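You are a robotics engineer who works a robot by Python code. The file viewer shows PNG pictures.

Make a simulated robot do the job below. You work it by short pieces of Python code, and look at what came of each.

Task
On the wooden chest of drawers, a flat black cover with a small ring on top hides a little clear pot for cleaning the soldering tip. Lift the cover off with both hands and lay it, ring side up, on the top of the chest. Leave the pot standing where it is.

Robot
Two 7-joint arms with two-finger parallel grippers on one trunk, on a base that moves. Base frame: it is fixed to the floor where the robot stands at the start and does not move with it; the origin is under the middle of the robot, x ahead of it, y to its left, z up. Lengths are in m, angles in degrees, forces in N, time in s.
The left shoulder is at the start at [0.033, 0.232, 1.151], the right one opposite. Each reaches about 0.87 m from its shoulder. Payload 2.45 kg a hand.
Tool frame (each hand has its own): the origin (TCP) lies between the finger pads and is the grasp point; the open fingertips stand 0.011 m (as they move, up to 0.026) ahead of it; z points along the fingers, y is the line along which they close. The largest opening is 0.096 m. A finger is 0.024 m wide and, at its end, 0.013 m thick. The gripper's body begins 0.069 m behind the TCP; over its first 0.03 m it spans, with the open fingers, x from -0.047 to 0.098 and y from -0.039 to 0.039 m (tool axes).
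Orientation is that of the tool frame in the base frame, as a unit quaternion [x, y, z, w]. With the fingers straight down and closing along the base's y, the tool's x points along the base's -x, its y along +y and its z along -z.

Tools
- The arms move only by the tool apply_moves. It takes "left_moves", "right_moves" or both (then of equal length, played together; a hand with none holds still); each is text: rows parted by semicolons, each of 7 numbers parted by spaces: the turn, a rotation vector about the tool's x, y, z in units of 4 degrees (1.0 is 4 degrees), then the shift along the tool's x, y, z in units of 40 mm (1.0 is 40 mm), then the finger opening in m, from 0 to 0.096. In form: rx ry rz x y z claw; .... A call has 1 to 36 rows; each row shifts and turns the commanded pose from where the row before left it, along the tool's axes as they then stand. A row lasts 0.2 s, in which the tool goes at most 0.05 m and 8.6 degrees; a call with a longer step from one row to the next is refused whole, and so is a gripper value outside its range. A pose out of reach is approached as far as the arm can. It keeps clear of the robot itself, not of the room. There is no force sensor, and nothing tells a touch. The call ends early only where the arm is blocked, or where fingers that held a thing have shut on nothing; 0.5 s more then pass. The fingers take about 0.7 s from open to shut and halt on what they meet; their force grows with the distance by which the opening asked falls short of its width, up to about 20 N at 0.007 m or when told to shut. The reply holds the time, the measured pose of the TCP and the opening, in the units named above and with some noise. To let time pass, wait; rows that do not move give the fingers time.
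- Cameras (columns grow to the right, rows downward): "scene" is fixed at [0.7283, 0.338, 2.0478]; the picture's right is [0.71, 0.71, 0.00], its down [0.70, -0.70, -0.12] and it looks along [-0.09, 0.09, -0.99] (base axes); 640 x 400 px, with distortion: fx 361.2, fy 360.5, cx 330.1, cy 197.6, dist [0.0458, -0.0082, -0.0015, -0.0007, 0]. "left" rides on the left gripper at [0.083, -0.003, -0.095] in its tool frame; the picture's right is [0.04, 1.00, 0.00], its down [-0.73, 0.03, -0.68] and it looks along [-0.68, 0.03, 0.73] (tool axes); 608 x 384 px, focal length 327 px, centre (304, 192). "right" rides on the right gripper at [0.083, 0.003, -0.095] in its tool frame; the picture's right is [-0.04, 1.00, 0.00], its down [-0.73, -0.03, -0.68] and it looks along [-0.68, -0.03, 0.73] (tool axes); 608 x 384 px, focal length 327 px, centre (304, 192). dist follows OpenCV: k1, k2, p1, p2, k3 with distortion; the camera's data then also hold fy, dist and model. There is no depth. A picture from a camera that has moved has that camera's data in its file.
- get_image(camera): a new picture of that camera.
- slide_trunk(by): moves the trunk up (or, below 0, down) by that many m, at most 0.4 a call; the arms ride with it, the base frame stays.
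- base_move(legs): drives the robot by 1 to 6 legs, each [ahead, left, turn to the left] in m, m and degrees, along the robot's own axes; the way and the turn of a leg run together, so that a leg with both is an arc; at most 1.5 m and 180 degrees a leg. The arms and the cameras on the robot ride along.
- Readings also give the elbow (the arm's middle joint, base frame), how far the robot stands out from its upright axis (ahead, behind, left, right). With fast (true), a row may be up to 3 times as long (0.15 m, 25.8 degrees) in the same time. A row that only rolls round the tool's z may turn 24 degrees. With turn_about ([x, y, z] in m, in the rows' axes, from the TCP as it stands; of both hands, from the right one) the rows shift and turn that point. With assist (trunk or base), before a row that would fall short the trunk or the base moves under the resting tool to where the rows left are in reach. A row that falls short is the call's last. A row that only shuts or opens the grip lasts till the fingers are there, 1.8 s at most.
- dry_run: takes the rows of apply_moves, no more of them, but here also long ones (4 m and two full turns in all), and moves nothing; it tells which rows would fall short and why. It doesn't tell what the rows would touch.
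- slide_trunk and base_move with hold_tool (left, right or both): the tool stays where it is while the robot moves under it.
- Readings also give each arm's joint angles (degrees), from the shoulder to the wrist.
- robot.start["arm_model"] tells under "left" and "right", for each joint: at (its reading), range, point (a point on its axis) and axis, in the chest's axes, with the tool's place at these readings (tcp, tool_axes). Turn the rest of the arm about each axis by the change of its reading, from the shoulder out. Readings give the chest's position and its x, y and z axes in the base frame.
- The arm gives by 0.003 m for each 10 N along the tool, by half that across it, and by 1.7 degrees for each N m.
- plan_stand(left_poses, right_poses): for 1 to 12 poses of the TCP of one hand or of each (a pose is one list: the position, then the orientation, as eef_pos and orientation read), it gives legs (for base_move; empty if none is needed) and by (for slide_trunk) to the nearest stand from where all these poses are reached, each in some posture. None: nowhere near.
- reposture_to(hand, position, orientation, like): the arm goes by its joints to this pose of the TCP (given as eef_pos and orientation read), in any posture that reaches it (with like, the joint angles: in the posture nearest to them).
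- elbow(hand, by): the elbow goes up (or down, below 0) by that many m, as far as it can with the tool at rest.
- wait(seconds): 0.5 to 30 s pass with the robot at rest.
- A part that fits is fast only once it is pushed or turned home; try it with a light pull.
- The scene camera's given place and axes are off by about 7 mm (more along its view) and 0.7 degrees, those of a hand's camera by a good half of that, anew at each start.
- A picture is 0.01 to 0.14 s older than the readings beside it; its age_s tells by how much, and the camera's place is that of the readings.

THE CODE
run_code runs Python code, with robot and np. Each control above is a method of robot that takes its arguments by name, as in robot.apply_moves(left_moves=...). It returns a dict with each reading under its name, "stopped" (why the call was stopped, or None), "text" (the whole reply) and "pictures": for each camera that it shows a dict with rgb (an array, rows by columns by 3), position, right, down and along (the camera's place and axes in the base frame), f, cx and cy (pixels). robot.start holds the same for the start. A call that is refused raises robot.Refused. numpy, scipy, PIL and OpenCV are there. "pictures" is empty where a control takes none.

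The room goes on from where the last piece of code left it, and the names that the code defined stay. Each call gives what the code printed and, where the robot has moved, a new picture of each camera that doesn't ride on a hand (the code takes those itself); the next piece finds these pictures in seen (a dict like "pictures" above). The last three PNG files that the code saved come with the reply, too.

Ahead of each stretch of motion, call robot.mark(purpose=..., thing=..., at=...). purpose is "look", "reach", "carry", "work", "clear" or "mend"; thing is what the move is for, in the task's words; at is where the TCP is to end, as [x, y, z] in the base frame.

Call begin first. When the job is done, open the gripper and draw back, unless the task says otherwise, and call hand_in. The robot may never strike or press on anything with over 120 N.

Request:
begin()

```text
The code runs in /workdir/runs/start0.
time_s: 0.0
left_eef_pos: [0.3088, 0.4624, 1.1726]
left_orientation: [0.0, 1.0, -0.001, 0.0]
left_gripper_width: 0.0961
left_joint angles: [24.0, 114.2, 3.1, 111.5, 120.9, -103.1, 21.3]
left_elbow: [0.0113, 0.5451, 1.2953]
right_eef_pos: [0.4506, 0.054, 1.2488]
right_orientation: [0.0, 1.0, 0.0, -0.001]
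right_gripper_width: 0.0962
right_joint angles: [120.2, 1.3, -73.2, 66.0, 109.4, -115.2, 73.1]
right_elbow: [0.3359, -0.2115, 1.3127]
trunk travel left (down, up): [-0.319, 0.248]
robot x, y, heading: [-0.0017, -0.0037, -0.1]
stands out: [0.497, 0.275, 0.626, 0.292]
chest position: [0.0155, 0.0038, 1.1509]
chest axes: [[0.998, -0.0002, -0.064], [0.0, 1.0, -0.0032], [0.064, 0.0032, 0.9979]]
at 0 s; pictures: scene
```

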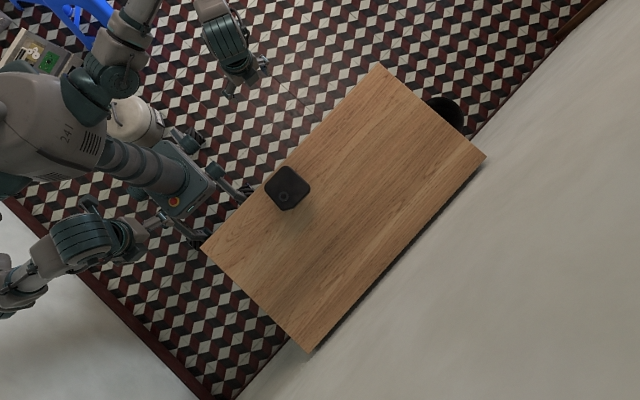

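```python
from PIL import Image
import cv2
print(robot.start.keys())
print(robot.start['text'])
print(robot.start['arm_model'])
P={}
for c in ['scene','left','right']:
    r=robot.get_image(camera=c)
    p=r['pictures'][c]; P[c]=p
    print(c,{k:v for k,v in p.items() if k!='rgb'})
im=Image.fromarray(P['scene']['rgb']).crop((240,140,340,240)).resize((900,900),Image.BICUBIC); im.save('s.png')
Image.fromarray(P['left']['rgb']).resize((1216,768),Image.BICUBIC).save('l.png')
Image.fromarray(P['right']['rgb']).resize((1216,768),Image.BICUBIC).save('r.png')
```

```text
dict_keys(['stopped', 'text', 'time_s', 'left_eef_pos', 'left_orientation', 'left_gripper_width', 'left_joint angles', 'left_elbow', 'right_eef_pos', 'right_orientation', 'right_gripper_width', 'right_joint angles', 'right_elbow', 'trunk travel left (down, up)', 'robot x, y, heading', 'stands out', 'chest position', 'chest axes', 'pictures', 'arm_model'])
time_s: 0.0
left_eef_pos: [0.3088, 0.4624, 1.1726]
left_orientation: [0.0, 1.0, -0.001, 0.0]
left_gripper_width: 0.0961
left_joint angles: [24.0, 114.2, 3.1, 111.5, 120.9, -103.1, 21.3]
left_elbow: [0.0113, 0.5451, 1.2953]
right_eef_pos: [0.4506, 0.054, 1.2488]
right_orientation: [0.0, 1.0, 0.0, -0.001]
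right_gripper_width: 0.0962
right_joint angles: [120.2, 1.3, -73.2, 66.0, 109.4, -115.2, 73.1]
right_elbow: [0.3359, -0.2115, 1.3127]
trunk travel left (down, up): [-0.319, 0.248]
robot x, y, heading: [-0.0017, -0.0037, -0.1]
stands out: [0.497, 0.275, 0.626, 0.292]
chest position: [0.0155, 0.0038, 1.1509]
chest axes: [[0.998, -0.0002, -0.064], [0.0, 1.0, -0.0032], [0.064, 0.0032, 0.9979]]
{'left': {'at': [24.05, 114.22, 3.08, 111.46, 120.91, -103.15, 21.29], 'range': [[-66.0, 170.0], [-23.0, 147.0], [-147.0, 147.0], [2.0, 144.0], [-164.0, 164.0], [-115.0, 115.0], [-172.0, 172.0]], 'point': [[0.0162, 0.1578, 0.0016], [0.0162, 0.2287, 0.0018], [-0.0012, 0.3225, 0.0406], [-0.0146, 0.5406, 0.145], [0.0809, 0.5301, 0.1896], [0.2727, 0.4537, 0.251], [0.2763, 0.454, 0.1961]], 'axis': [[0.0002, -1.0, -0.0032], [0.9119, -0.0011, 0.4104], [0.1685, -0.9108, -0.3769], [0.4227, 0.4122, -0.8071], [-0.8904, 0.355, -0.285], [-0.3621, -0.9317, -0.029], [-0.066, -0.0054, 0.9978]], 'slides': [False, False, False, False, False, False, False], 'tcp': [0.2863, 0.4548, 0.0449], 'tool_axes': [[-0.9978, 0.0002, -0.066], [-0.0002, 1.0, 0.0054], [0.066, 0.0054, -0.9978]]}, 'right': {'at': [120.18, 1.3, -73.2, 65.99, 109.37, -115.16, 73.09], 'range': [[-66.0, 170.0], [-23.0, 147.0], [-147.0, 147.0], [2.0, 144.0], [-164.0, 164.0], [-115.0, 115.0], [-172.0, 172.0]], 'point': [[0.0163, -0.1651, 0.0006], [0.0163, -0.236, 0.0003], [0.1051, -0.2385, 0.0524], [0.3084, -0.2152, 0.1818], [0.3578, -0.1401, 0.2378], [0.4082, 0.0459, 0.3339], [0.4119, 0.0462, 0.279]], 'axis': [[0.0002, -1.0, -0.0032], [0.5055, 0.0028, -0.8628], [0.8626, -0.024, 0.5053], [-0.4895, -0.2917, 0.8218], [0.2343, 0.8637, 0.4462], [0.9547, -0.291, 0.0619], [0.0663, 0.0052, -0.9978]], 'slides': [False, False, False, False, False, False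, False], 'tcp': [0.4219, 0.047, 0.1278], 'tool_axes': [[-0.9978, 0.0001, -0.0663], [-0.0003, 1.0, 0.0052], [0.0663, 0.0052, -0.9978]]}}
scene {'position': array([0.7283, 0.338 , 2.0478]), 'right': array([0.7074, 0.7068, 0.    ]), 'down': array([ 0.7016, -0.7022, -0.1214]), 'along': array([-0.0858,  0.0859, -0.9926]), 'f': 361.2, 'cx': 330.1, 'cy': 197.6, 'fy': 360.5, 'dist': array([ 0.0458, -0.0082, -0.0015, -0.0007,  0.    ]), 'model': 'radial', 'age_s': 0.114}
left {'position': array([0.2265, 0.4583, 1.268 ]), 'right': array([-4.050e-02,  9.992e-01, -4.000e-04]), 'down': array([0.7347, 0.0301, 0.6777]), 'along': array([ 0.6772,  0.0273, -0.7353]), 'f': 327.0, 'cx': 304.0, 'cy': 192.0, 'age_s': 0.122}
right {'position': array([0.3662, 0.0582, 1.3453]), 'right': array([ 0.0401,  0.9992, -0.0021]), 'down': array([ 0.734 , -0.028 ,  0.6787]), 'along': array([ 0.678 , -0.0288, -0.7344]), 'f': 327.0, 'cx': 304.0, 'cy': 192.0, 'age_s': 0.124}
at 0 s; pictures: s.png, l.png, r.png
```

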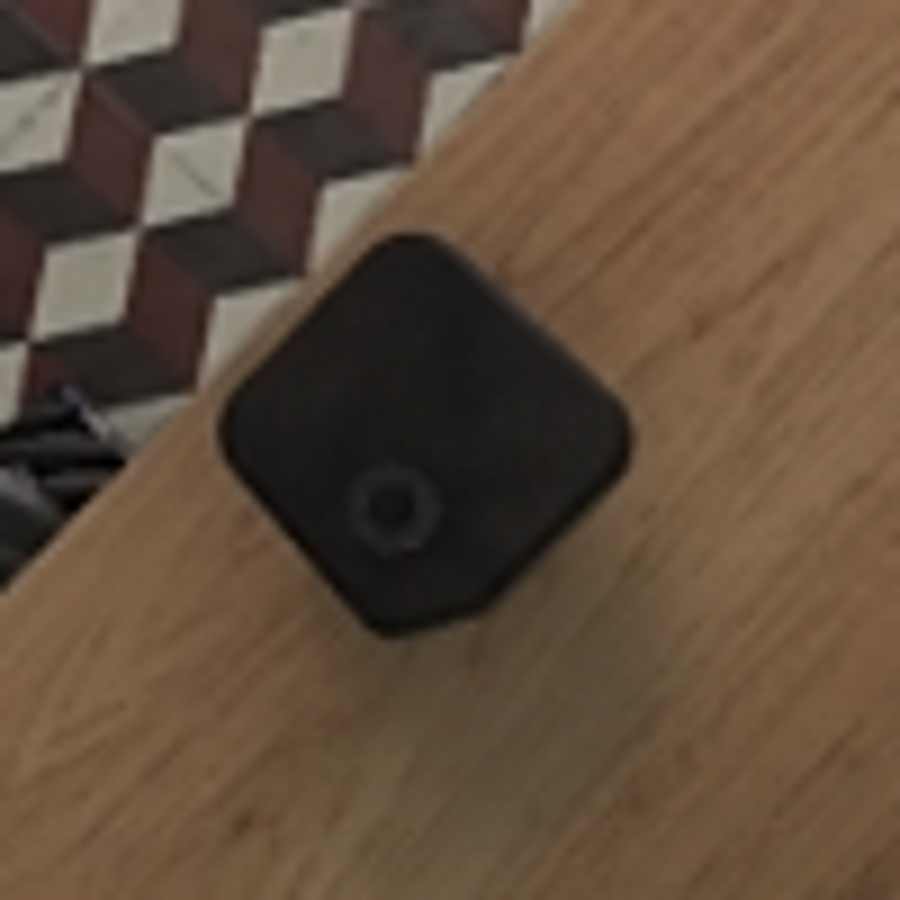

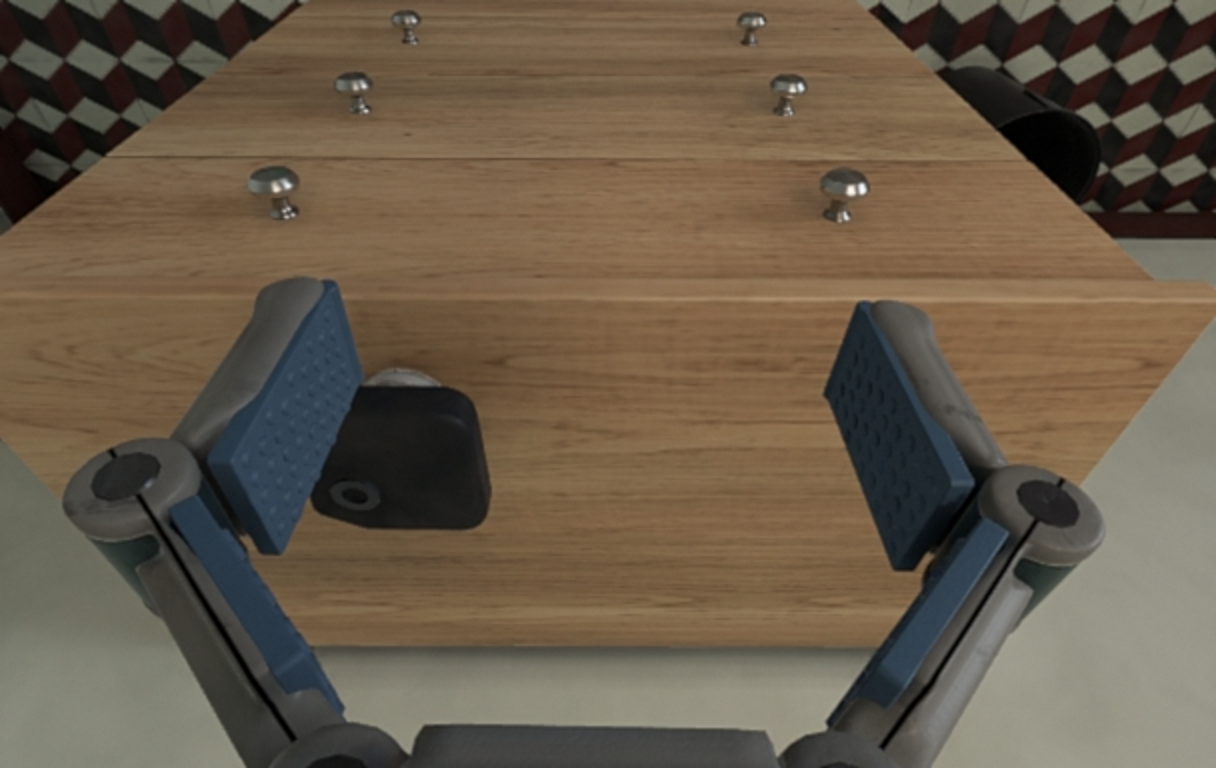

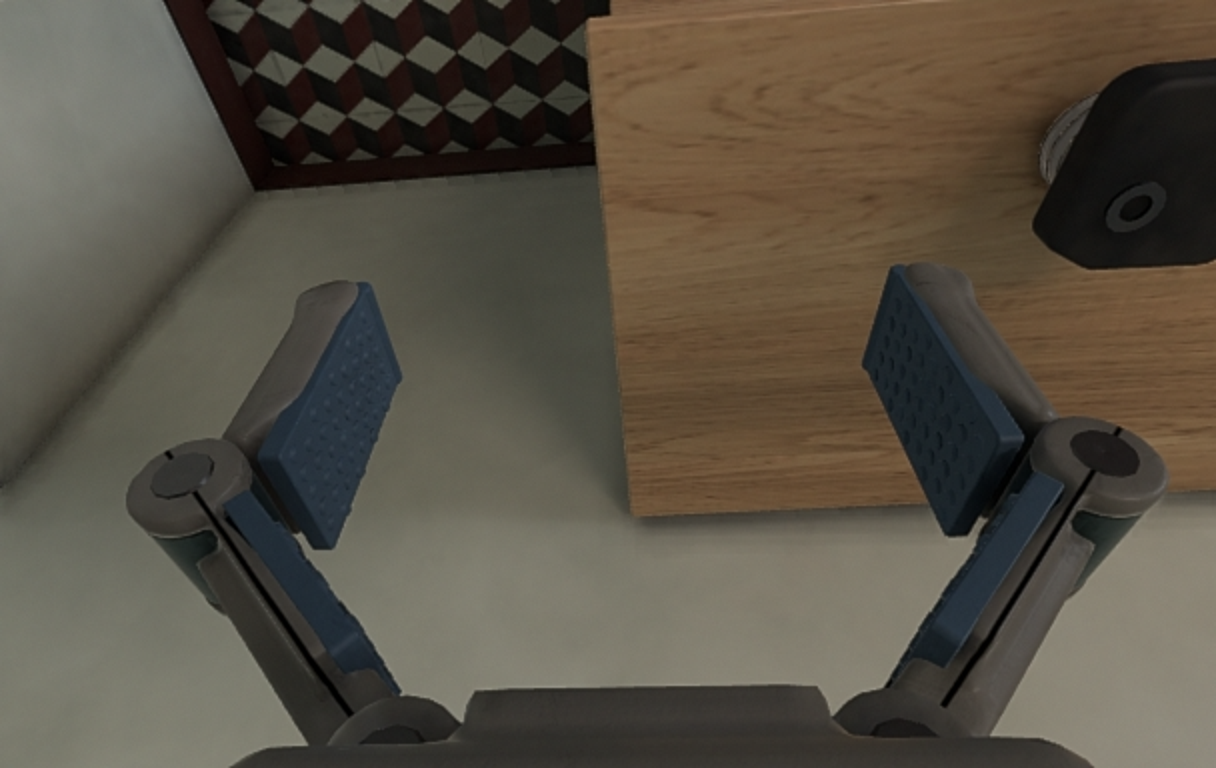

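```python
def ray(p,u,v):
    if 'dist' in p:
        K=np.array([[p['f'],0,p['cx']],[0,p['fy'],p['cy']],[0,0,1]])
        x,y=cv2.undistortPoints(np.array([[[u,v]]],float),K,np.array(p['dist']))[0,0]
    else: x,y=(u-p['cx'])/p['f'],(v-p['cy'])/p['f']
    d=x*p['right']+y*p['down']+p['along']
    return np.array(p['position']),d/np.linalg.norm(d)
def proj(p,X):
    X=np.atleast_2d(X)-p['position']
    c=np.stack([X@p['right'],X@p['down'],X@p['along']],1)
    if 'dist' in p:
        K=np.array([[p['f'],0,p['cx']],[0,p['fy'],p['cy']],[0,0,1]])
        return cv2.projectPoints(c,np.zeros(3),np.zeros(3),K,np.array(p['dist']))[0][:,0]
    return c[:,:2]/c[:,2:]*p['f']+[p['cx'],p['cy']]
def tri(rs):
    A=np.zeros((3,3));b=np.zeros(3)
    for o,d in rs:
        M=np.eye(3)-np.outer(d,d);A+=M;b+=M@o
    X=np.linalg.solve(A,b)
    return X,[float(np.linalg.norm(np.cross(X-o,d))) for o,d in rs]
def onz(p,u,v,z):
    o,d=ray(p,u,v);return o+d*(z-o[2])/d[2]
np.set_printoptions(precision=4,suppress=True)
S,L,R=P['scene'],P['left'],P['right']
print('ring',tri([ray(S,240+394/9-.5,140+508/9-.5),ray(L,354/2-.5,495/2-.5),ray(R,1136/2-.5,207/2-.5)]))
print('ring LR',tri([ray(L,354/2-.5,495/2-.5),ray(R,1136/2-.5,207/2-.5)]))
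print('corner near right',tri([ray(S,200,247),ray(R,587/2,20/2)]))
print('corner far right',tri([ray(S,309,352),ray(R,632/2,516/2)]))
print('corner near left',tri([ray(S,379,62),ray(L,1220/2,300/2)]))
def crop(p,box,s,name,g=0.6):
    a=(255*(p['rgb']/255.)**g).astype(np.uint8)
    Image.fromarray(a).crop(box).resize(((box[2]-box[0])*s,(box[3]-box[1])*s),Image.BICUBIC).save(name)
crop(L,(140,170,260,280),8,'l.png');crop(R,(490,15,608,145),8,'r.png');crop(S,(250,150,330,230),12,'s.png')
```

```text
ring (array([0.5411, 0.3282, 1.0296]), [0.007560501391359139, 0.006937815860611377, 0.0010262925321590963])
ring LR (array([0.538 , 0.323 , 1.0328]), [0.0014599111471746275, 0.0014599111471745882])
corner near right (array([0.4625, 0.0454, 0.9384]), [0.004120328935687158, 0.00412032893568719])
corner far right (array([0.9103, 0.0652, 0.9501]), [0.00587375222967927, 0.005873752229679221])
corner near left (array([0.4395, 0.8465, 0.9436]), [0.008229851553384597, 0.008229851553384515])
at 0 s; pictures: l.png, r.png, s.png
```

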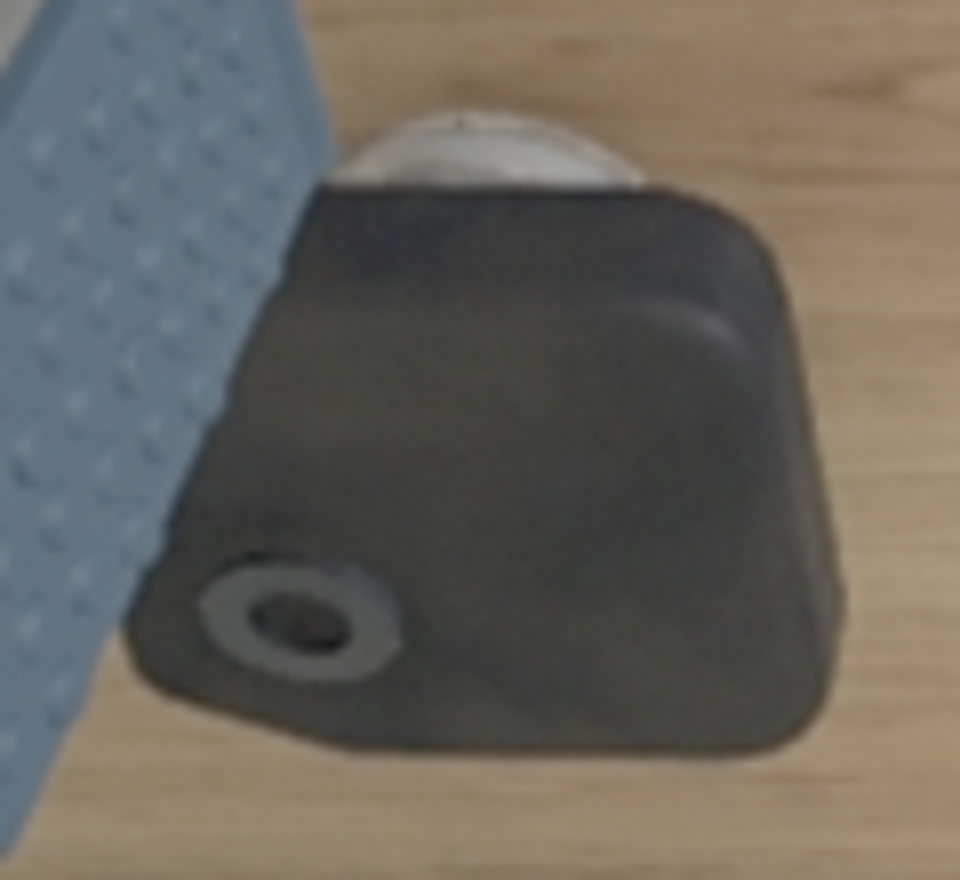

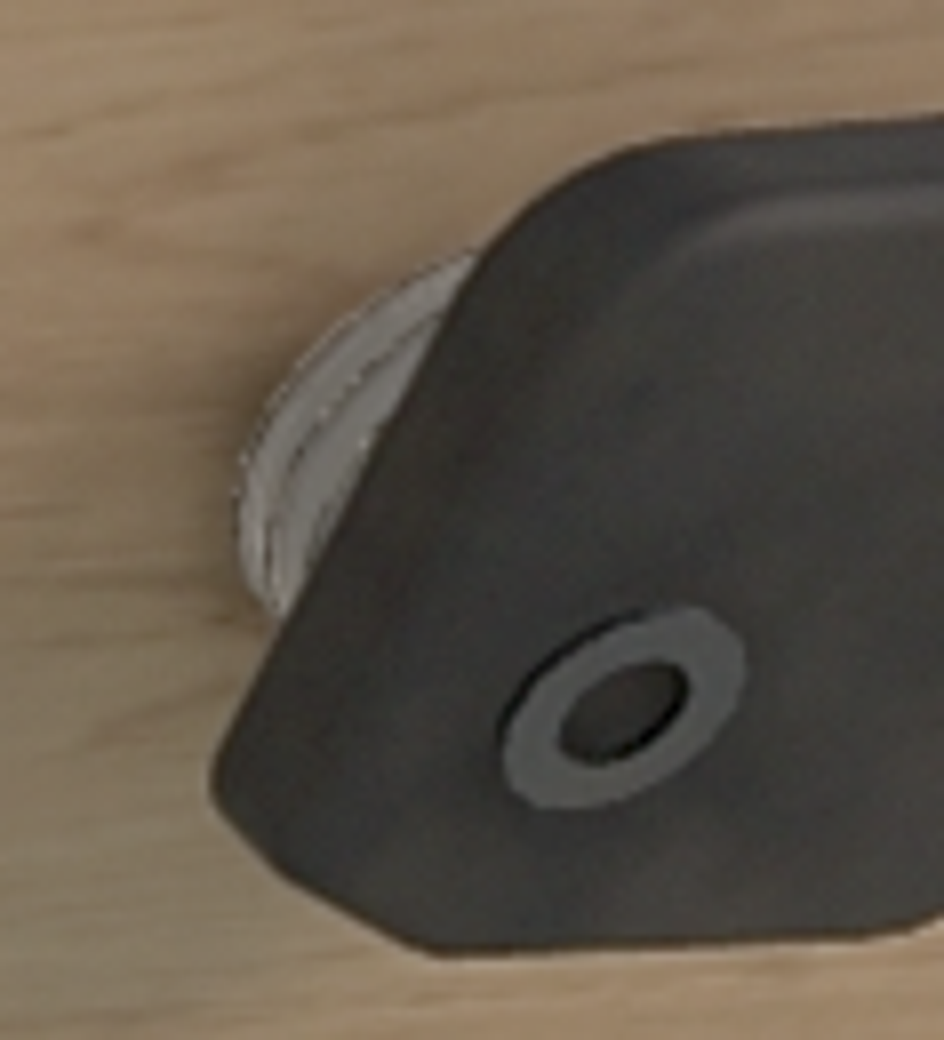

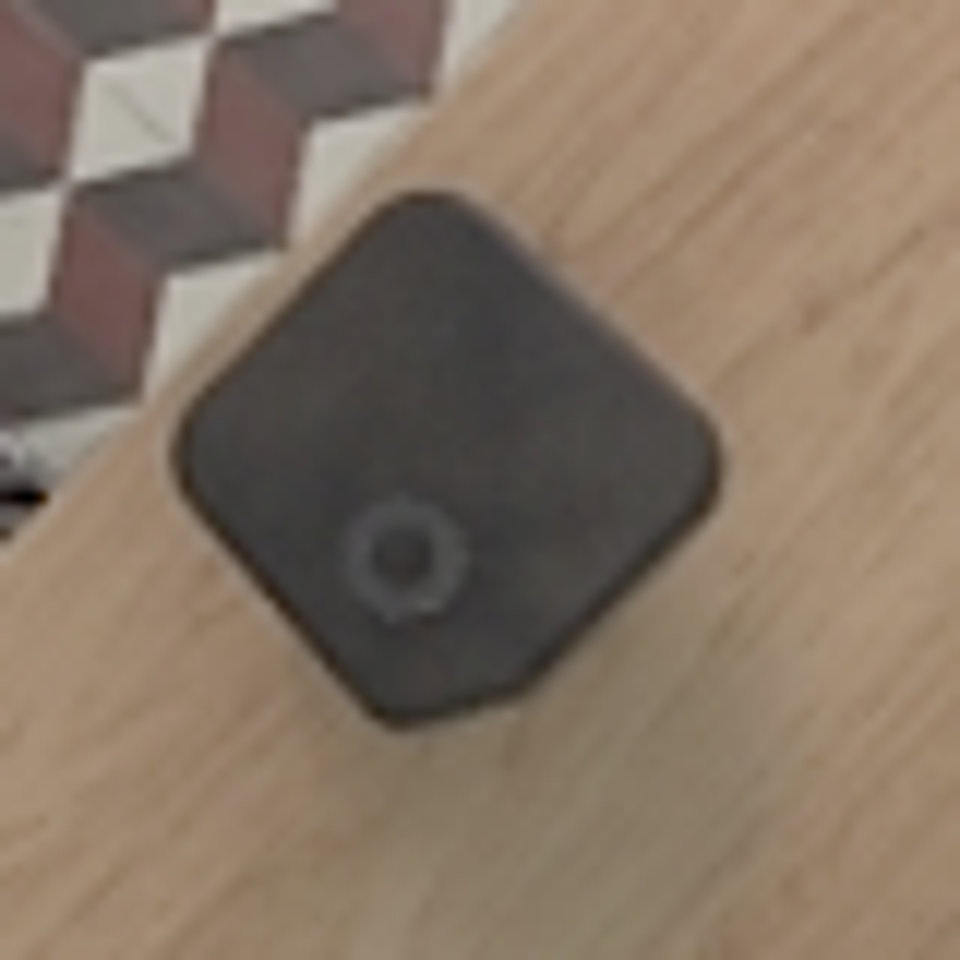

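```python
def avg(c,n=8):
    ps=[robot.get_image(camera=c)['pictures'][c] for _ in range(n)]
    p=dict(ps[-1]); p['rgb']=np.mean([q['rgb'].astype(float) for q in ps],0)
    for k in ['position','right','down','along']: p[k]=np.mean([q[k] for q in ps],0)
    return p
S,L,R=avg('scene',4),avg('left',4),avg('right',4)
def crop2(p,box,s,name,lo=0,hi=90):
    a=np.clip((p['rgb']-lo)/(hi-lo),0,1)*255
    Image.fromarray(a.astype(np.uint8)).crop(box).resize(((box[2]-box[0])*s,(box[3]-box[1])*s),Image.BICUBIC).save(name)
crop2(L,(140,170,260,280),8,'l.png');crop2(R,(490,15,608,145),8,'r.png')
def ortho(p,z,x0=0.42,x1=0.64,y0=0.24,y1=0.46,res=0.0005):
    xs=np.arange(x1,x0,-res);ys=np.arange(y1,y0,-res)
    Y,X=np.meshgrid(ys,xs)
    uv=proj(p,np.stack([X.ravel(),Y.ravel(),np.full(X.size,z)],1)).reshape(*X.shape,2).astype(np.float32)
    a=cv2.remap(p['rgb'].astype(np.float32),uv[...,0],uv[...,1],cv2.INTER_CUBIC)
    a=(255*(np.clip(a,0,255)/255)**.6).astype(np.uint8).copy()
    for x in np.arange(np.ceil(x0/.02)*.02,x1,.02):
        r=int(round((x1-x)/res));a[max(min(r,a.shape[0]-1),0),::3]=(0,255,255);cv2.putText(a,'%.2f'%x,(0,r),0,.35,(255,255,0))
    for y in np.arange(np.ceil(y0/.02)*.02,y1,.02):
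        c=int(round((y1-y)/res));a[::3,max(min(c,a.shape[1]-1),0)]=(0,255,255);cv2.putText(a,'%.2f'%y,(c,10),0,.35,(255,255,0))
    return a
Image.fromarray(np.hstack([ortho(p,1.03) for p in (S,L,R)])).save('o.png')
for z in (0.93,0.94,0.95):
    print(z,'edge L',onz(L,300,150,z),onz(L,50,149,z),'edge R',onz(R,294,10,z),onz(R,450,3,z),onz(R,316,258,z),'far L',onz(L,300,323,z),onz(L,160,323,z))
```

```text
0.93 edge L [0.4663 0.4629 0.93  ] [0.4775 0.1495 0.93  ] edge R [0.4664 0.0419 0.93  ] [0.4663 0.2179 0.93  ] [0.9415 0.0597 0.93  ] far L [0.9349 0.4781 0.93  ] [0.9478 0.1662 0.93  ]
0.94 edge L [0.4592 0.4628 0.94  ] [0.4701 0.1587 0.94  ] edge R [0.464  0.0422 0.94  ] [0.4638 0.214  0.94  ] [0.9276 0.0597 0.94  ] far L [0.9139 0.4775 0.94  ] [0.9264 0.1749 0.94  ]
0.95 edge L [0.4521 0.4626 0.95  ] [0.4627 0.1678 0.95  ] edge R [0.4616 0.0426 0.95  ] [0.4614 0.2102 0.95  ] [0.9138 0.0597 0.95  ] far L [0.893  0.4769 0.95  ] [0.9051 0.1835 0.95  ]
at 0 s; pictures: l.png, r.png, o.png
```

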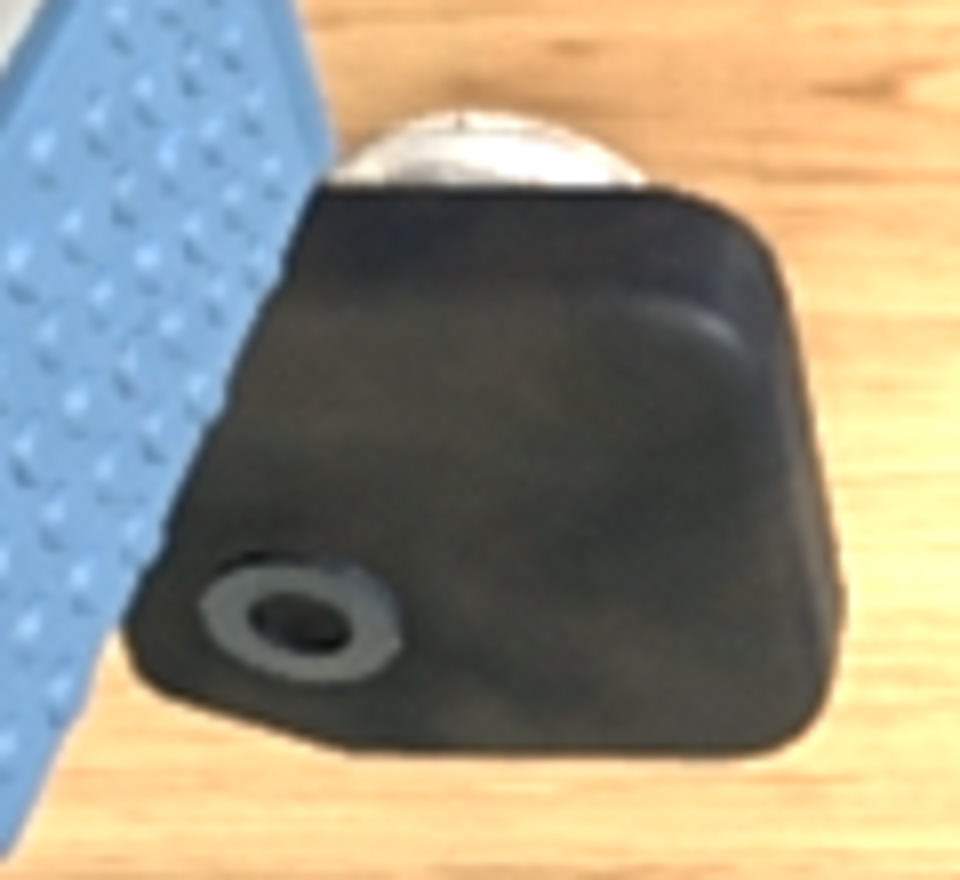

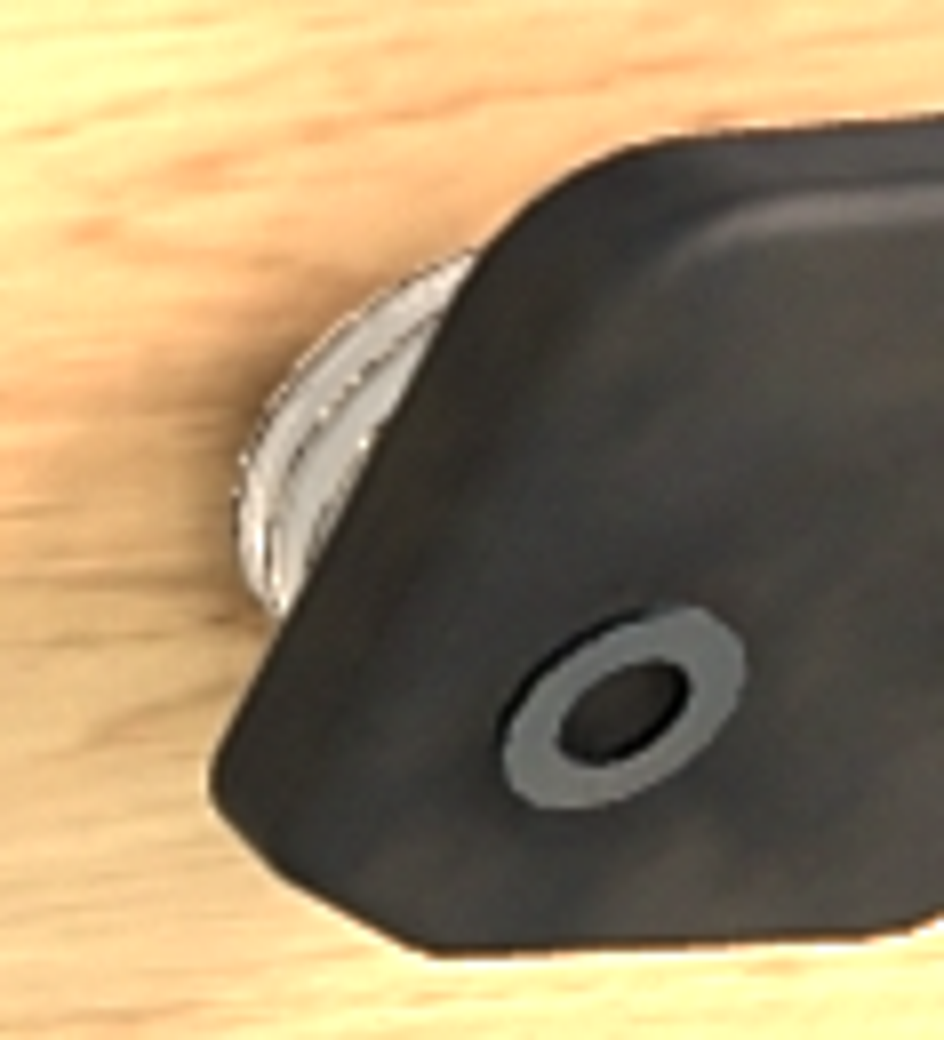

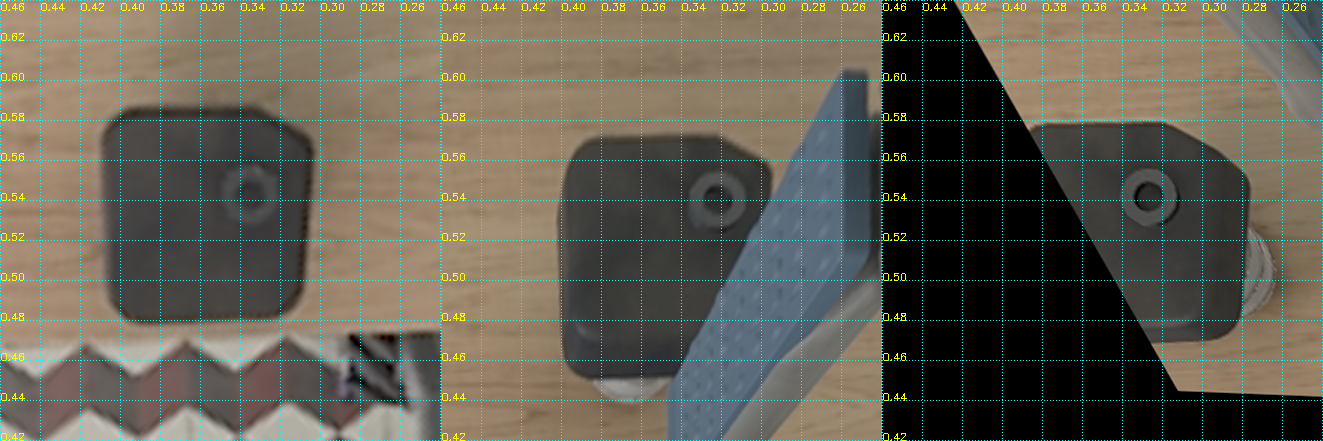

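```python
from scipy.spatial.transform import Rotation as Rot, Slerp
st=robot.start
def pose(r,h): return np.array(r[h+'_eef_pos'],float),Rot.from_quat(r[h+'_orientation'])
# pads in the tool frame
for h,p,pts in (('left',L,[(-1,(336,283)),(-1,(363,378)),(-1,(279,553)),(-1,(232,459)),(1,(861,303)),(1,(824,394)),(1,(895,569)),(1,(953,484))]),
                ('right',R,[(-1,(371,284)),(-1,(402,378)),(-1,(333,547)),(-1,(279,458)),(1,(893,267)),(1,(862,363)),(1,(947,535)),(1,(1003,442))])):
    t,Q=pose(st,h)
    for s,(u,v) in pts:
        o,d=ray(p,u/2-.5,v/2-.5);o=Q.inv().apply(o-t);d=Q.inv().apply(d)
        print(h,o+d*(s*.048-o[1])/d[1])
def ori(az,tilt):
    a=np.radians(az);t=np.radians(tilt);o=np.array([np.cos(a),np.sin(a),0]);up=np.array([0,0,1.])
    z=-np.cos(t)*up-np.sin(t)*o;x=np.cos(t)*o-np.sin(t)*up
    return Rot.from_matrix(np.stack([x,np.cross(z,x),z],1))
def rows(p0,Q0,path):
    out=[]
    for p,Q,w in path:
        rv=np.degrees((Q0.inv()*Q).as_rotvec())/4;s=Q0.inv().apply(p-p0)/.04
        out.append(' '.join('%.4f'%v for v in [*rv,*s,w]));p0,Q0=p,Q
    return '; '.join(out)
def seg(a,b,n,ease=True):
    sl=Slerp([0,1],Rot.concatenate([a[1],b[1]]));o=[]
    for i in range(1,n+1):
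        s=i/n
        if ease: s=0.5*s+0.5*(3*s*s-2*s**3)
        o.append((a[0]+(b[0]-a[0])*s,sl(min(s,1)),a[2]+(b[2]-a[2])*s))
    return o
c=np.array([0.529,0.347,0]);dg=np.array([1,1,0])/2**.5;up=np.array([0,0,1.])
for tl,tr in ((10,20),(15,15)):
    QL,QR=ori(45,tl),ori(225,tr)
    tip=np.array([-0.012,0,0.023])
    gL=c+dg*.049+up*1.016-QL.apply(tip);gR=c-dg*.049+up*1.016-QR.apply(tip)
    print(gL,gR)
    mv=np.array([0.03,-0.18,0])
    pl=[(gL+up*.06+dg*.01,QL,.08),(gL,QL,.08),(gL+up*.05,QL,.08),(gL+up*.05+mv,QL,.08),(gL-up*.065+mv,QL,.08)]
    pr=[(gR+up*.06-dg*.01,QR,.08),(gR,QR,.08),(gR+up*.05,QR,.08),(gR+up*.05+mv,QR,.08),(gR-up*.065+mv,QR,.08)]
    print(robot.dry_run(left_moves=rows(*pose(st,'left'),pl),right_moves=rows(*pose(st,'right'),pr))['text'])
Image.fromarray(S['rgb'].astype(np.uint8)).crop((0,0,340,330)).resize((1020,990),Image.BICUBIC).save('s.png')
```

```text
left [ 0.0178 -0.048  -0.0017]
left [-0.0038 -0.048  -0.0019]
left [-0.0005 -0.048  -0.0429]
left [ 0.0193 -0.048  -0.0424]
left [0.0097 0.048  0.0091]
left [-0.0162  0.048   0.0107]
left [-0.0133  0.048  -0.0354]
left [ 0.0105  0.048  -0.0363]
right [ 0.0104 -0.048   0.0163]
right [-0.0152 -0.048   0.0157]
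right [-0.0117 -0.048  -0.032 ]
right [ 0.0124 -0.048  -0.0324]
right [ 0.0243  0.048  -0.0049]
right [ 0.0027  0.048  -0.0039]
right [ 0.0056  0.048  -0.0437]
right [ 0.0257  0.048  -0.0445]
[0.5748 0.3928 1.0366] [0.4808 0.2988 1.0335]
left hand would fall short: row 4, 5 (row 4: joint 1, 2 at its end (1 is at the shoulder); short by 0.058 m and 0.0 degrees; another posture of the arm reaches the last pose; with assist the robot looks for a place from which the rows are in reach)
right hand would fall short: row 1, 2, 3 (row 1: joint 2 at its end (1 is at the shoulder); short by 0.019 m and 3.0 degrees; another posture of the arm reaches the last pose; with assist the robot looks for a place from which the rows are in reach)
[0.5761 0.3941 1.0351] [0.4819 0.2999 1.0351]
left hand would fall short: row 4, 5 (row 4: joint 1, 2 at its end (1 is at the shoulder); short by 0.081 m and 0.0 degrees; another posture of the arm reaches the last pose; with assist the robot looks for a place from which the rows are in reach)
right hand would fall short: row 1, 2, 3 (row 1: joint 2 at its end (1 is at the shoulder); short by 0.051 m and 8.0 degrees; another posture of the arm reaches the last pose; with assist the robot looks for a place from which the rows are in reach)
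at 0 s; pictures: scene, s.png
```

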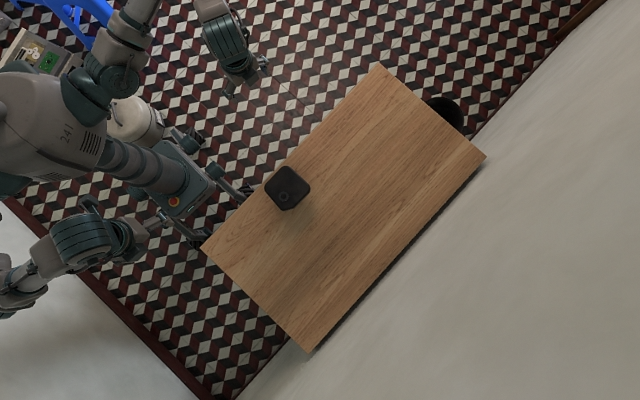

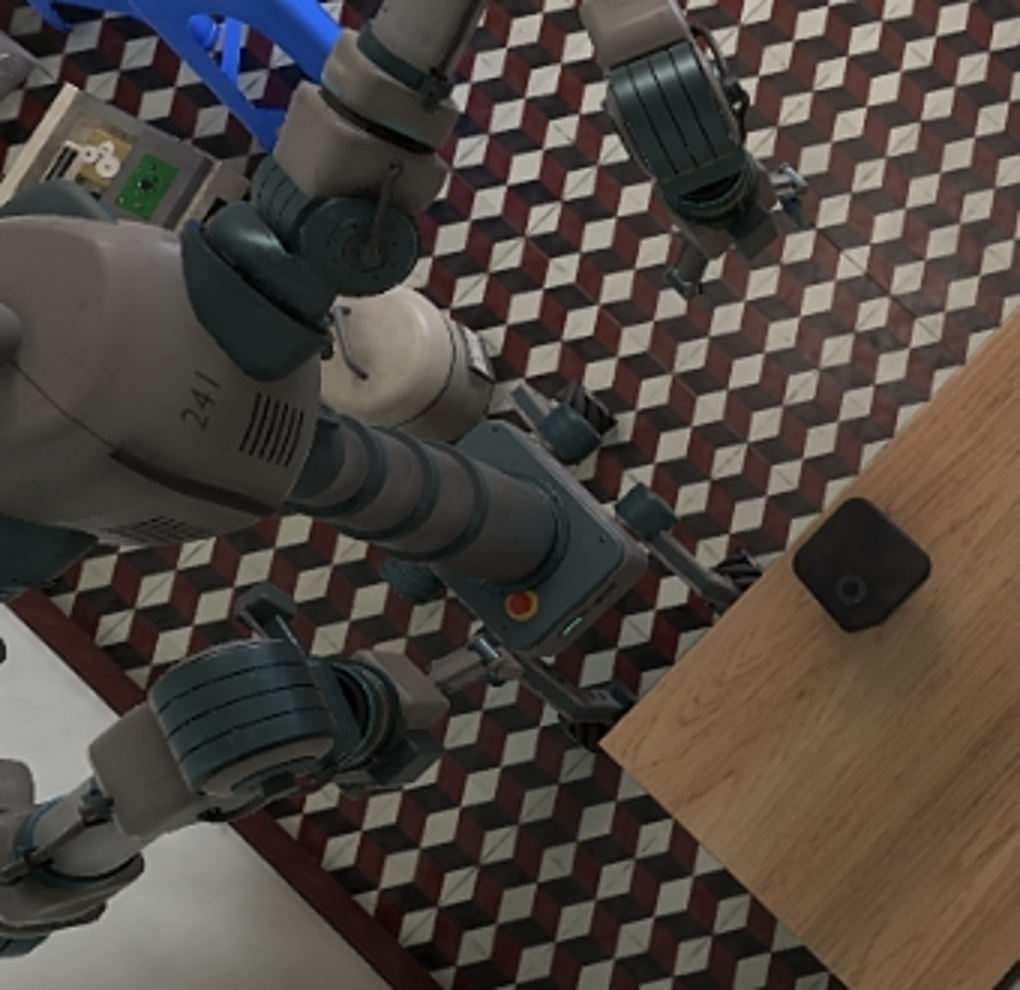

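```python
from scipy.optimize import least_squares
AM=st['arm_model']
Cp=np.array(st['chest position']);CA=np.array(st['chest axes']).T
def fk(h,q,base=(0,0,0),dz=0):
    m=AM[h];Rm=np.eye(3);t=np.zeros(3);pts=[]
    for i in range(7):
        p=np.array(m['point'][i]);a=np.array(m['axis'][i]);a=a/np.linalg.norm(a)
        pts.append(Rm@p+t)
        Ri=Rot.from_rotvec(a*np.radians(q[i]-m['at'][i])).as_matrix()
        t=t+Rm@(p-Ri@p);Rm=Rm@Ri
    B=Rot.from_euler('z',base[2],degrees=True).as_matrix()
    W=lambda x:B@(CA@x+Cp)+[base[0],base[1],dz]
    return W(Rm@np.array(m['tcp'])+t),Rot.from_matrix(B@CA@Rm@np.array(m['tool_axes']).T),[W(p) for p in pts]
for h in AM: print(fk(h,AM[h]['at'])[0],fk(h,AM[h]['at'])[1].as_quat())
def ik(h,p,Q,q0,base):
    rg=np.array(AM[h]['range']);mid=rg.mean(1);hw=(rg[:,1]-rg[:,0])/2
    def f(q):
        a,b,_=fk(h,q,base);return np.r_[(a-p)*1000,np.degrees((b.inv()*Q).as_rotvec())*3,((q-mid)/hw)**3]
    r=least_squares(f,q0,bounds=(rg[:,0],rg[:,1]),max_nfev=300);return r.x,np.linalg.norm(r.fun[:6])
QL,QR=ori(45,12),ori(225,18)
gL=c+dg*.049+up*1.016-QL.apply(tip);gR=c-dg*.049+up*1.016-QR.apply(tip)
mv=np.array([0.05,-0.145,0])
for base in [(0.06,0.12,0),(0.06,0.2,0)]:
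    print(base)
    for h,g,Q,q in (('left',gL,QL,[110,35,-80,60,90,-90,-100]),('right',gR,QR,[110,10,-80,66,100,-90,30])):
        for d in (up*.085,0*up,up*.05+mv,-up*.065+mv):
            q,e=ik(h,g+d,Q,q,base);print(h,np.round(q),round(e,2),fk(h,q,base)[2][3])
ps=lambda g,Q:[list(g+d)+list(Q.as_quat()) for d in (up*.085,0*up,up*.05+mv,-up*.065+mv)]
print(robot.plan_stand(left_poses=ps(gL,QL),right_poses=ps(gR,QR))['text'])
```

```text
[0.3041 0.4587 1.1759] [0.0001 1.     0.0011 0.001 ]
[0.4447 0.0511 1.2513] [0.     1.     0.001  0.0012]
(0.06, 0.12, 0)
left [ 119.   45. -101.   80.  118. -102.  -98.] 0.01 [0.3326 0.5741 1.2588]
left [108.  48. -98.  86. 112. -95. -97.] 0.0 [0.335  0.589  1.2116]
left [110.  25. -96.  67. 116. -97. -91.] 0.0 [0.4035 0.4675 1.2424]
left [ 98.  27. -94.  72. 106. -89. -90.] 0.0 [0.4105 0.4816 1.1738]
right [117.  -3. -88.  85. 101. -80.  45.] 0.0 [ 0.4036 -0.0613  1.2882]
right [108.  -3. -91.  90.  90. -76.  50.] 0.0 [ 0.4227 -0.0638  1.2335]
right [111.  20. -90. 100.  97. -79.  37.] 0.0 [ 0.4091 -0.1985  1.2538]
right [ 98.  20. -92. 105.  82. -74.  41.] 0.0 [ 0.4234 -0.2027  1.1741]
(0.06, 0.2, 0)
left [117.  37. -98.  81. 120. -99. -90.] 0.0 [0.3599 0.6171 1.2639]
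left [107.  40. -97.  87. 112. -93. -88.] 0.0 [0.3656 0.6315 1.2156]
left [109.  14. -94.  61. 115. -97. -87.] 0.01 [0.4201 0.4873 1.2402]
left [ 97.  17. -93.  67. 106. -89. -85.] 0.0 [0.4287 0.5018 1.1712]
right [117.  10. -88.  99. 101. -80.  45.] 0.0 [ 0.4058 -0.0616  1.2896]
right [108.  10. -92. 104.  91. -76.  50.] 0.0 [ 0.4238 -0.0638  1.2372]
right [111.  32. -89. 108.  98. -80.  32.] 0.0 [ 0.3835 -0.1899  1.2442]
right [ 97.  33. -91. 112.  82. -75.  35.] 0.0 [ 0.3946 -0.1957  1.1665]
legs: [[0.15, 0.075, 0.0]]
by: 0.0
at 0 s; pictures: scene
```

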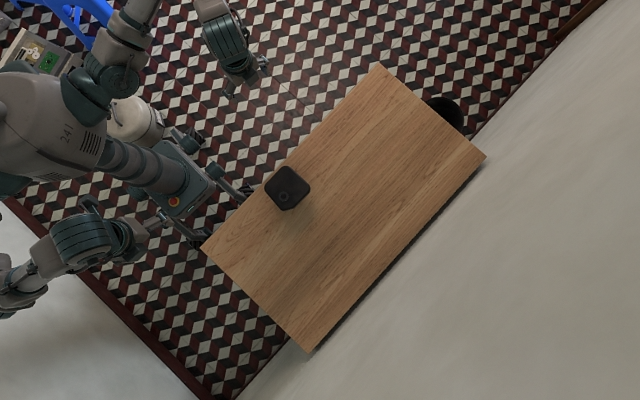

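```python
robot.mark(purpose="reach",thing="flat black cover",at=[float(v) for v in gR])
r=robot.base_move(legs=[[0.06,0.16,0]]);print(r['text'])
r1=r
L1,R1=avg('left',3),avg('right',3)
Image.fromarray(L1['rgb'].astype(np.uint8)).resize((1216,768),Image.BICUBIC).save('l.png')
Image.fromarray(R1['rgb'].astype(np.uint8)).resize((1216,768),Image.BICUBIC).save('r.png')
Image.fromarray(np.hstack([ortho(p,1.03) for p in (S,L1,R1)])).save('o.png')
base=(0.06,0.16,0)
qL,e=ik('left',gL+up*.085+dg*.02,QL,[110,35,-80,60,90,-90,-100],base);print(qL,e)
for s in np.linspace(0,1,9):
    q=np.array(r['left_joint angles'])*(1-s)+qL*s;a,b,pts=fk('left',q,base);print(a,b.apply([0,0,1]),pts[3])
```

```text
time_s: 2.1
left_eef_pos: [0.3684, 0.6248, 1.1702]
left_orientation: [0.0, 1.0, -0.004, -0.001]
left_gripper_width: 0.0961
left_joint angles: [24.2, 114.1, 2.9, 111.3, 120.9, -103.3, 21.1]
left_elbow: [0.0693, 0.7042, 1.2962]
right_eef_pos: [0.5092, 0.2175, 1.2477]
right_orientation: [-0.001, 1.0, -0.003, -0.001]
right_gripper_width: 0.0962
right_joint angles: [120.2, 1.0, -73.3, 65.7, 109.4, -115.3, 73.0]
right_elbow: [0.3962, -0.0495, 1.3166]
trunk travel left (down, up): [-0.319, 0.248]
robot x, y, heading: [0.0628, 0.1602, 0.2]
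stands out: [0.496, 0.3, 0.628, 0.289]
chest position: [0.0768, 0.1637, 1.1519]
chest axes: [[0.998, -0.0002, -0.0638], [-0.0002, 1.0, -0.0051], [0.0638, 0.0051, 0.998]]
[ 117.7277   40.6753 -100.4154   76.2084  118.5179 -101.568   -97.4757] 0.005277015810646511
[0.3638 0.6197 1.1757] [ 0.0005 -0.0001 -1.    ] [0.0701 0.7052 1.2941]
[0.3745 0.6376 1.1415] [ 0.0282 -0.1984 -0.9797] [0.0724 0.7255 1.2373]
[0.3992 0.6333 1.106 ] [ 0.0294 -0.3649 -0.9306] [0.0962 0.7352 1.1866]
[0.4345 0.6085 1.0779] [-0.0038 -0.4823 -0.876 ] [0.1374 0.7341 1.1497]
[0.474  0.5682 1.0622] [-0.0643 -0.5392 -0.8397] [0.1894 0.7225 1.1322]
[0.5114 0.5198 1.06  ] [-0.1324 -0.5303 -0.8374] [0.2441 0.7013 1.1365]
[0.543  0.4718 1.0697] [-0.1825 -0.4568 -0.8706] [0.2935 0.6717 1.162 ]
[0.5685 0.4324 1.0896] [-0.1915 -0.3253 -0.926 ] [0.3303 0.6352 1.2054]
[0.5895 0.4075 1.121 ] [-0.147  -0.147  -0.9782] [0.3493 0.5935 1.2608]
at 2 s; pictures: scene, l.png, r.png, o.png
```

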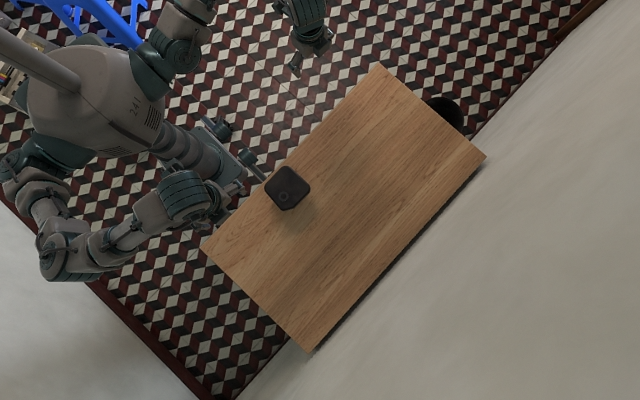

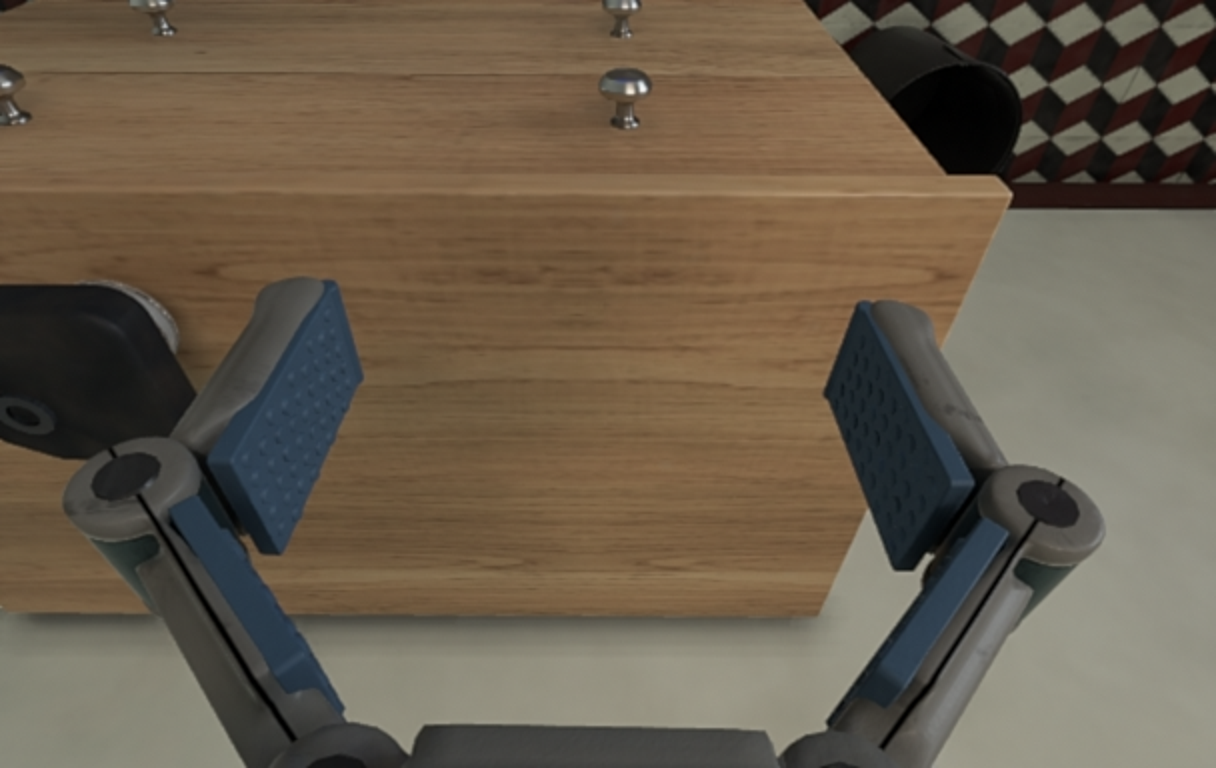

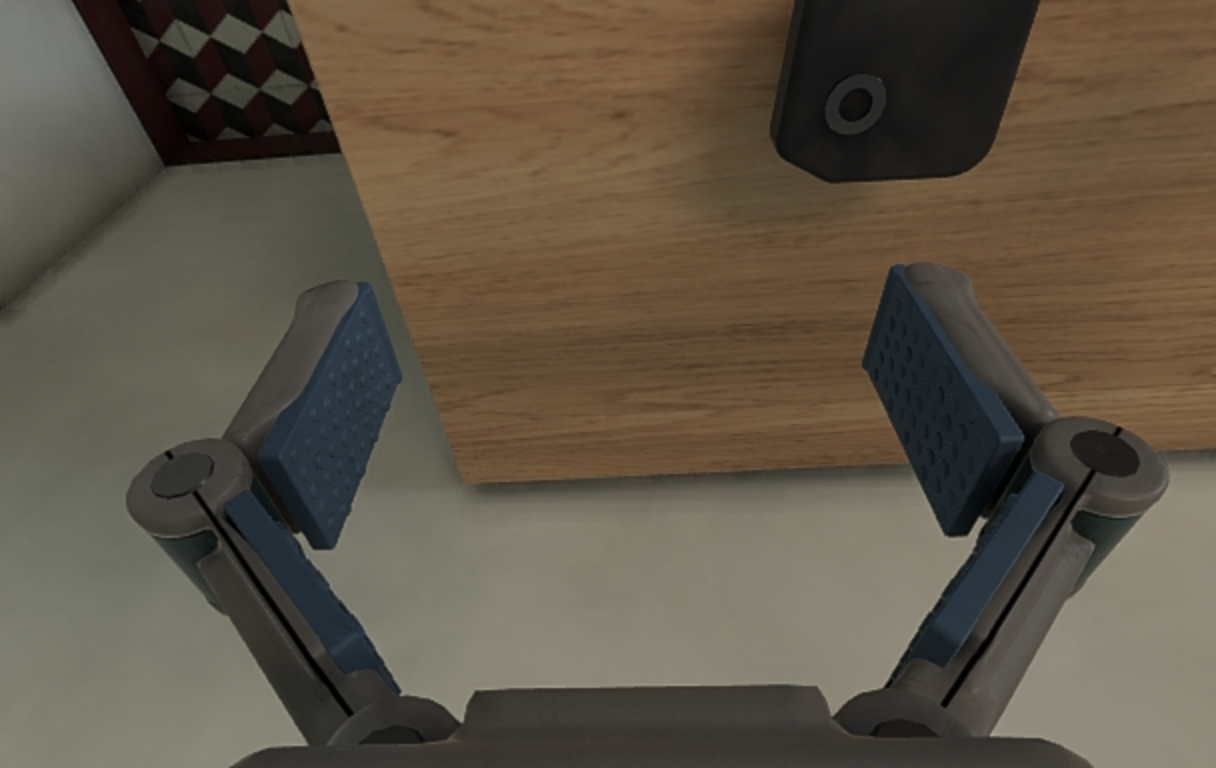

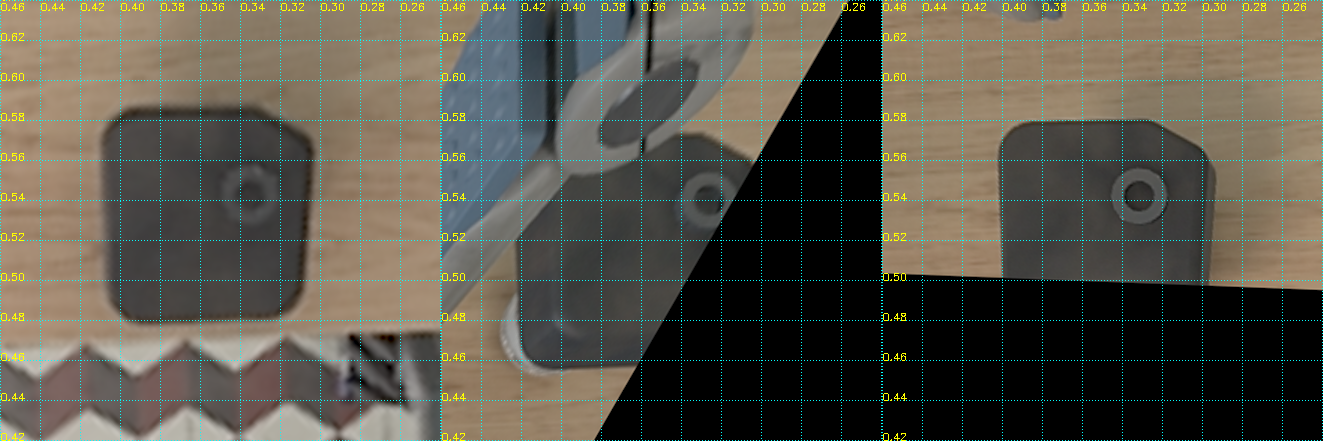

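```python
c=np.array([0.529,0.350,0])
gL=c+dg*.049+up*1.016-QL.apply(tip);gR=c-dg*.049+up*1.016-QR.apply(tip)
pL=gL+up*.08+dg*.025;pR=gR+up*.08-dg*.03
fl=lambda v:[float(x) for x in v]
robot.mark(purpose="reach",thing="flat black cover",at=fl(pL))
r=robot.reposture_to(hand='left',position=fl(pL),orientation=fl(QL.as_quat()),like=fl(qL));print(r['text'])
mr=rows(*pose(r,'right'),seg((*pose(r,'right'),.096),(pR,QR,.096),8))
d=robot.dry_run(right_moves=mr);print(d['text'])
if not r['stopped'] and 'fall short' not in d['text']:
    robot.mark(purpose="reach",thing="flat black cover",at=fl(pR))
    r=robot.apply_moves(right_moves=mr);print(r['text'])
print(pL,pR,QL.as_quat(),QR.as_quat())
r2=r
L2,R2=avg('left',4),avg('right',4)
def big(p,n,g=.7): Image.fromarray((255*(p['rgb']/255)**g).astype(np.uint8)).resize((1216,768),Image.BICUBIC).save(n)
big(L2,'l.png');big(R2,'r.png')
```

```text
time_s: 6.1
left_eef_pos: [0.5926, 0.4139, 1.1153]
left_orientation: [0.918, 0.382, -0.098, 0.04]
left_gripper_width: 0.0961
left_joint angles: [114.6, 41.9, -95.0, 77.0, 115.4, -104.0, -96.1]
left_elbow: [0.3511, 0.5966, 1.2468]
right_eef_pos: [0.5095, 0.2162, 1.2486]
right_orientation: [-0.001, 1.0, -0.001, 0.0]
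right_gripper_width: 0.0962
right_joint angles: [120.4, 0.9, -73.3, 65.9, 109.6, -115.2, 73.4]
right_elbow: [0.3962, -0.0495, 1.3166]
trunk travel left (down, up): [-0.319, 0.248]
robot x, y, heading: [0.0628, 0.1601, 0.2]
stands out: [0.629, 0.297, 0.512, 0.293]
chest position: [0.0789, 0.1622, 1.1511]
chest axes: [[0.9978, 0.0, -0.0657], [-0.0001, 1.0, -0.0021], [0.0657, 0.0021, 0.9978]]
every row is in reach
time_s: 8.9
left_eef_pos: [0.5927, 0.4138, 1.1156]
left_orientation: [0.918, 0.383, -0.099, 0.041]
left_gripper_width: 0.0961
left_joint angles: [114.4, 41.9, -95.0, 77.0, 115.4, -103.8, -96.2]
left_elbow: [0.3515, 0.5986, 1.2486]
right_eef_pos: [0.459, 0.2776, 1.1144]
right_orientation: [-0.376, 0.913, 0.061, 0.144]
right_gripper_width: 0.0962
right_joint angles: [110.9, 6.6, -80.1, 101.2, 95.0, -86.7, 52.1]
right_elbow: [0.4224, -0.0844, 1.2582]
right joints allow a turn about the tool's z of: [120.0, -220.0]
trunk travel left (down, up): [-0.319, 0.248]
robot x, y, heading: [0.0628, 0.1601, 0.2]
stands out: [0.629, 0.297, 0.512, 0.301]
chest position: [0.0785, 0.1611, 1.1524]
chest axes: [[0.9979, 0.0, -0.0646], [-0.0001, 1.0, -0.002], [0.0646, 0.002, 0.9979]]
[0.593 0.414 1.116] [0.46   0.281  1.1142] [ 0.9188  0.3806 -0.0966  0.04  ] [-0.378   0.9125  0.0599  0.1445]
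at 9 s; pictures: scene, l.png, r.png
```

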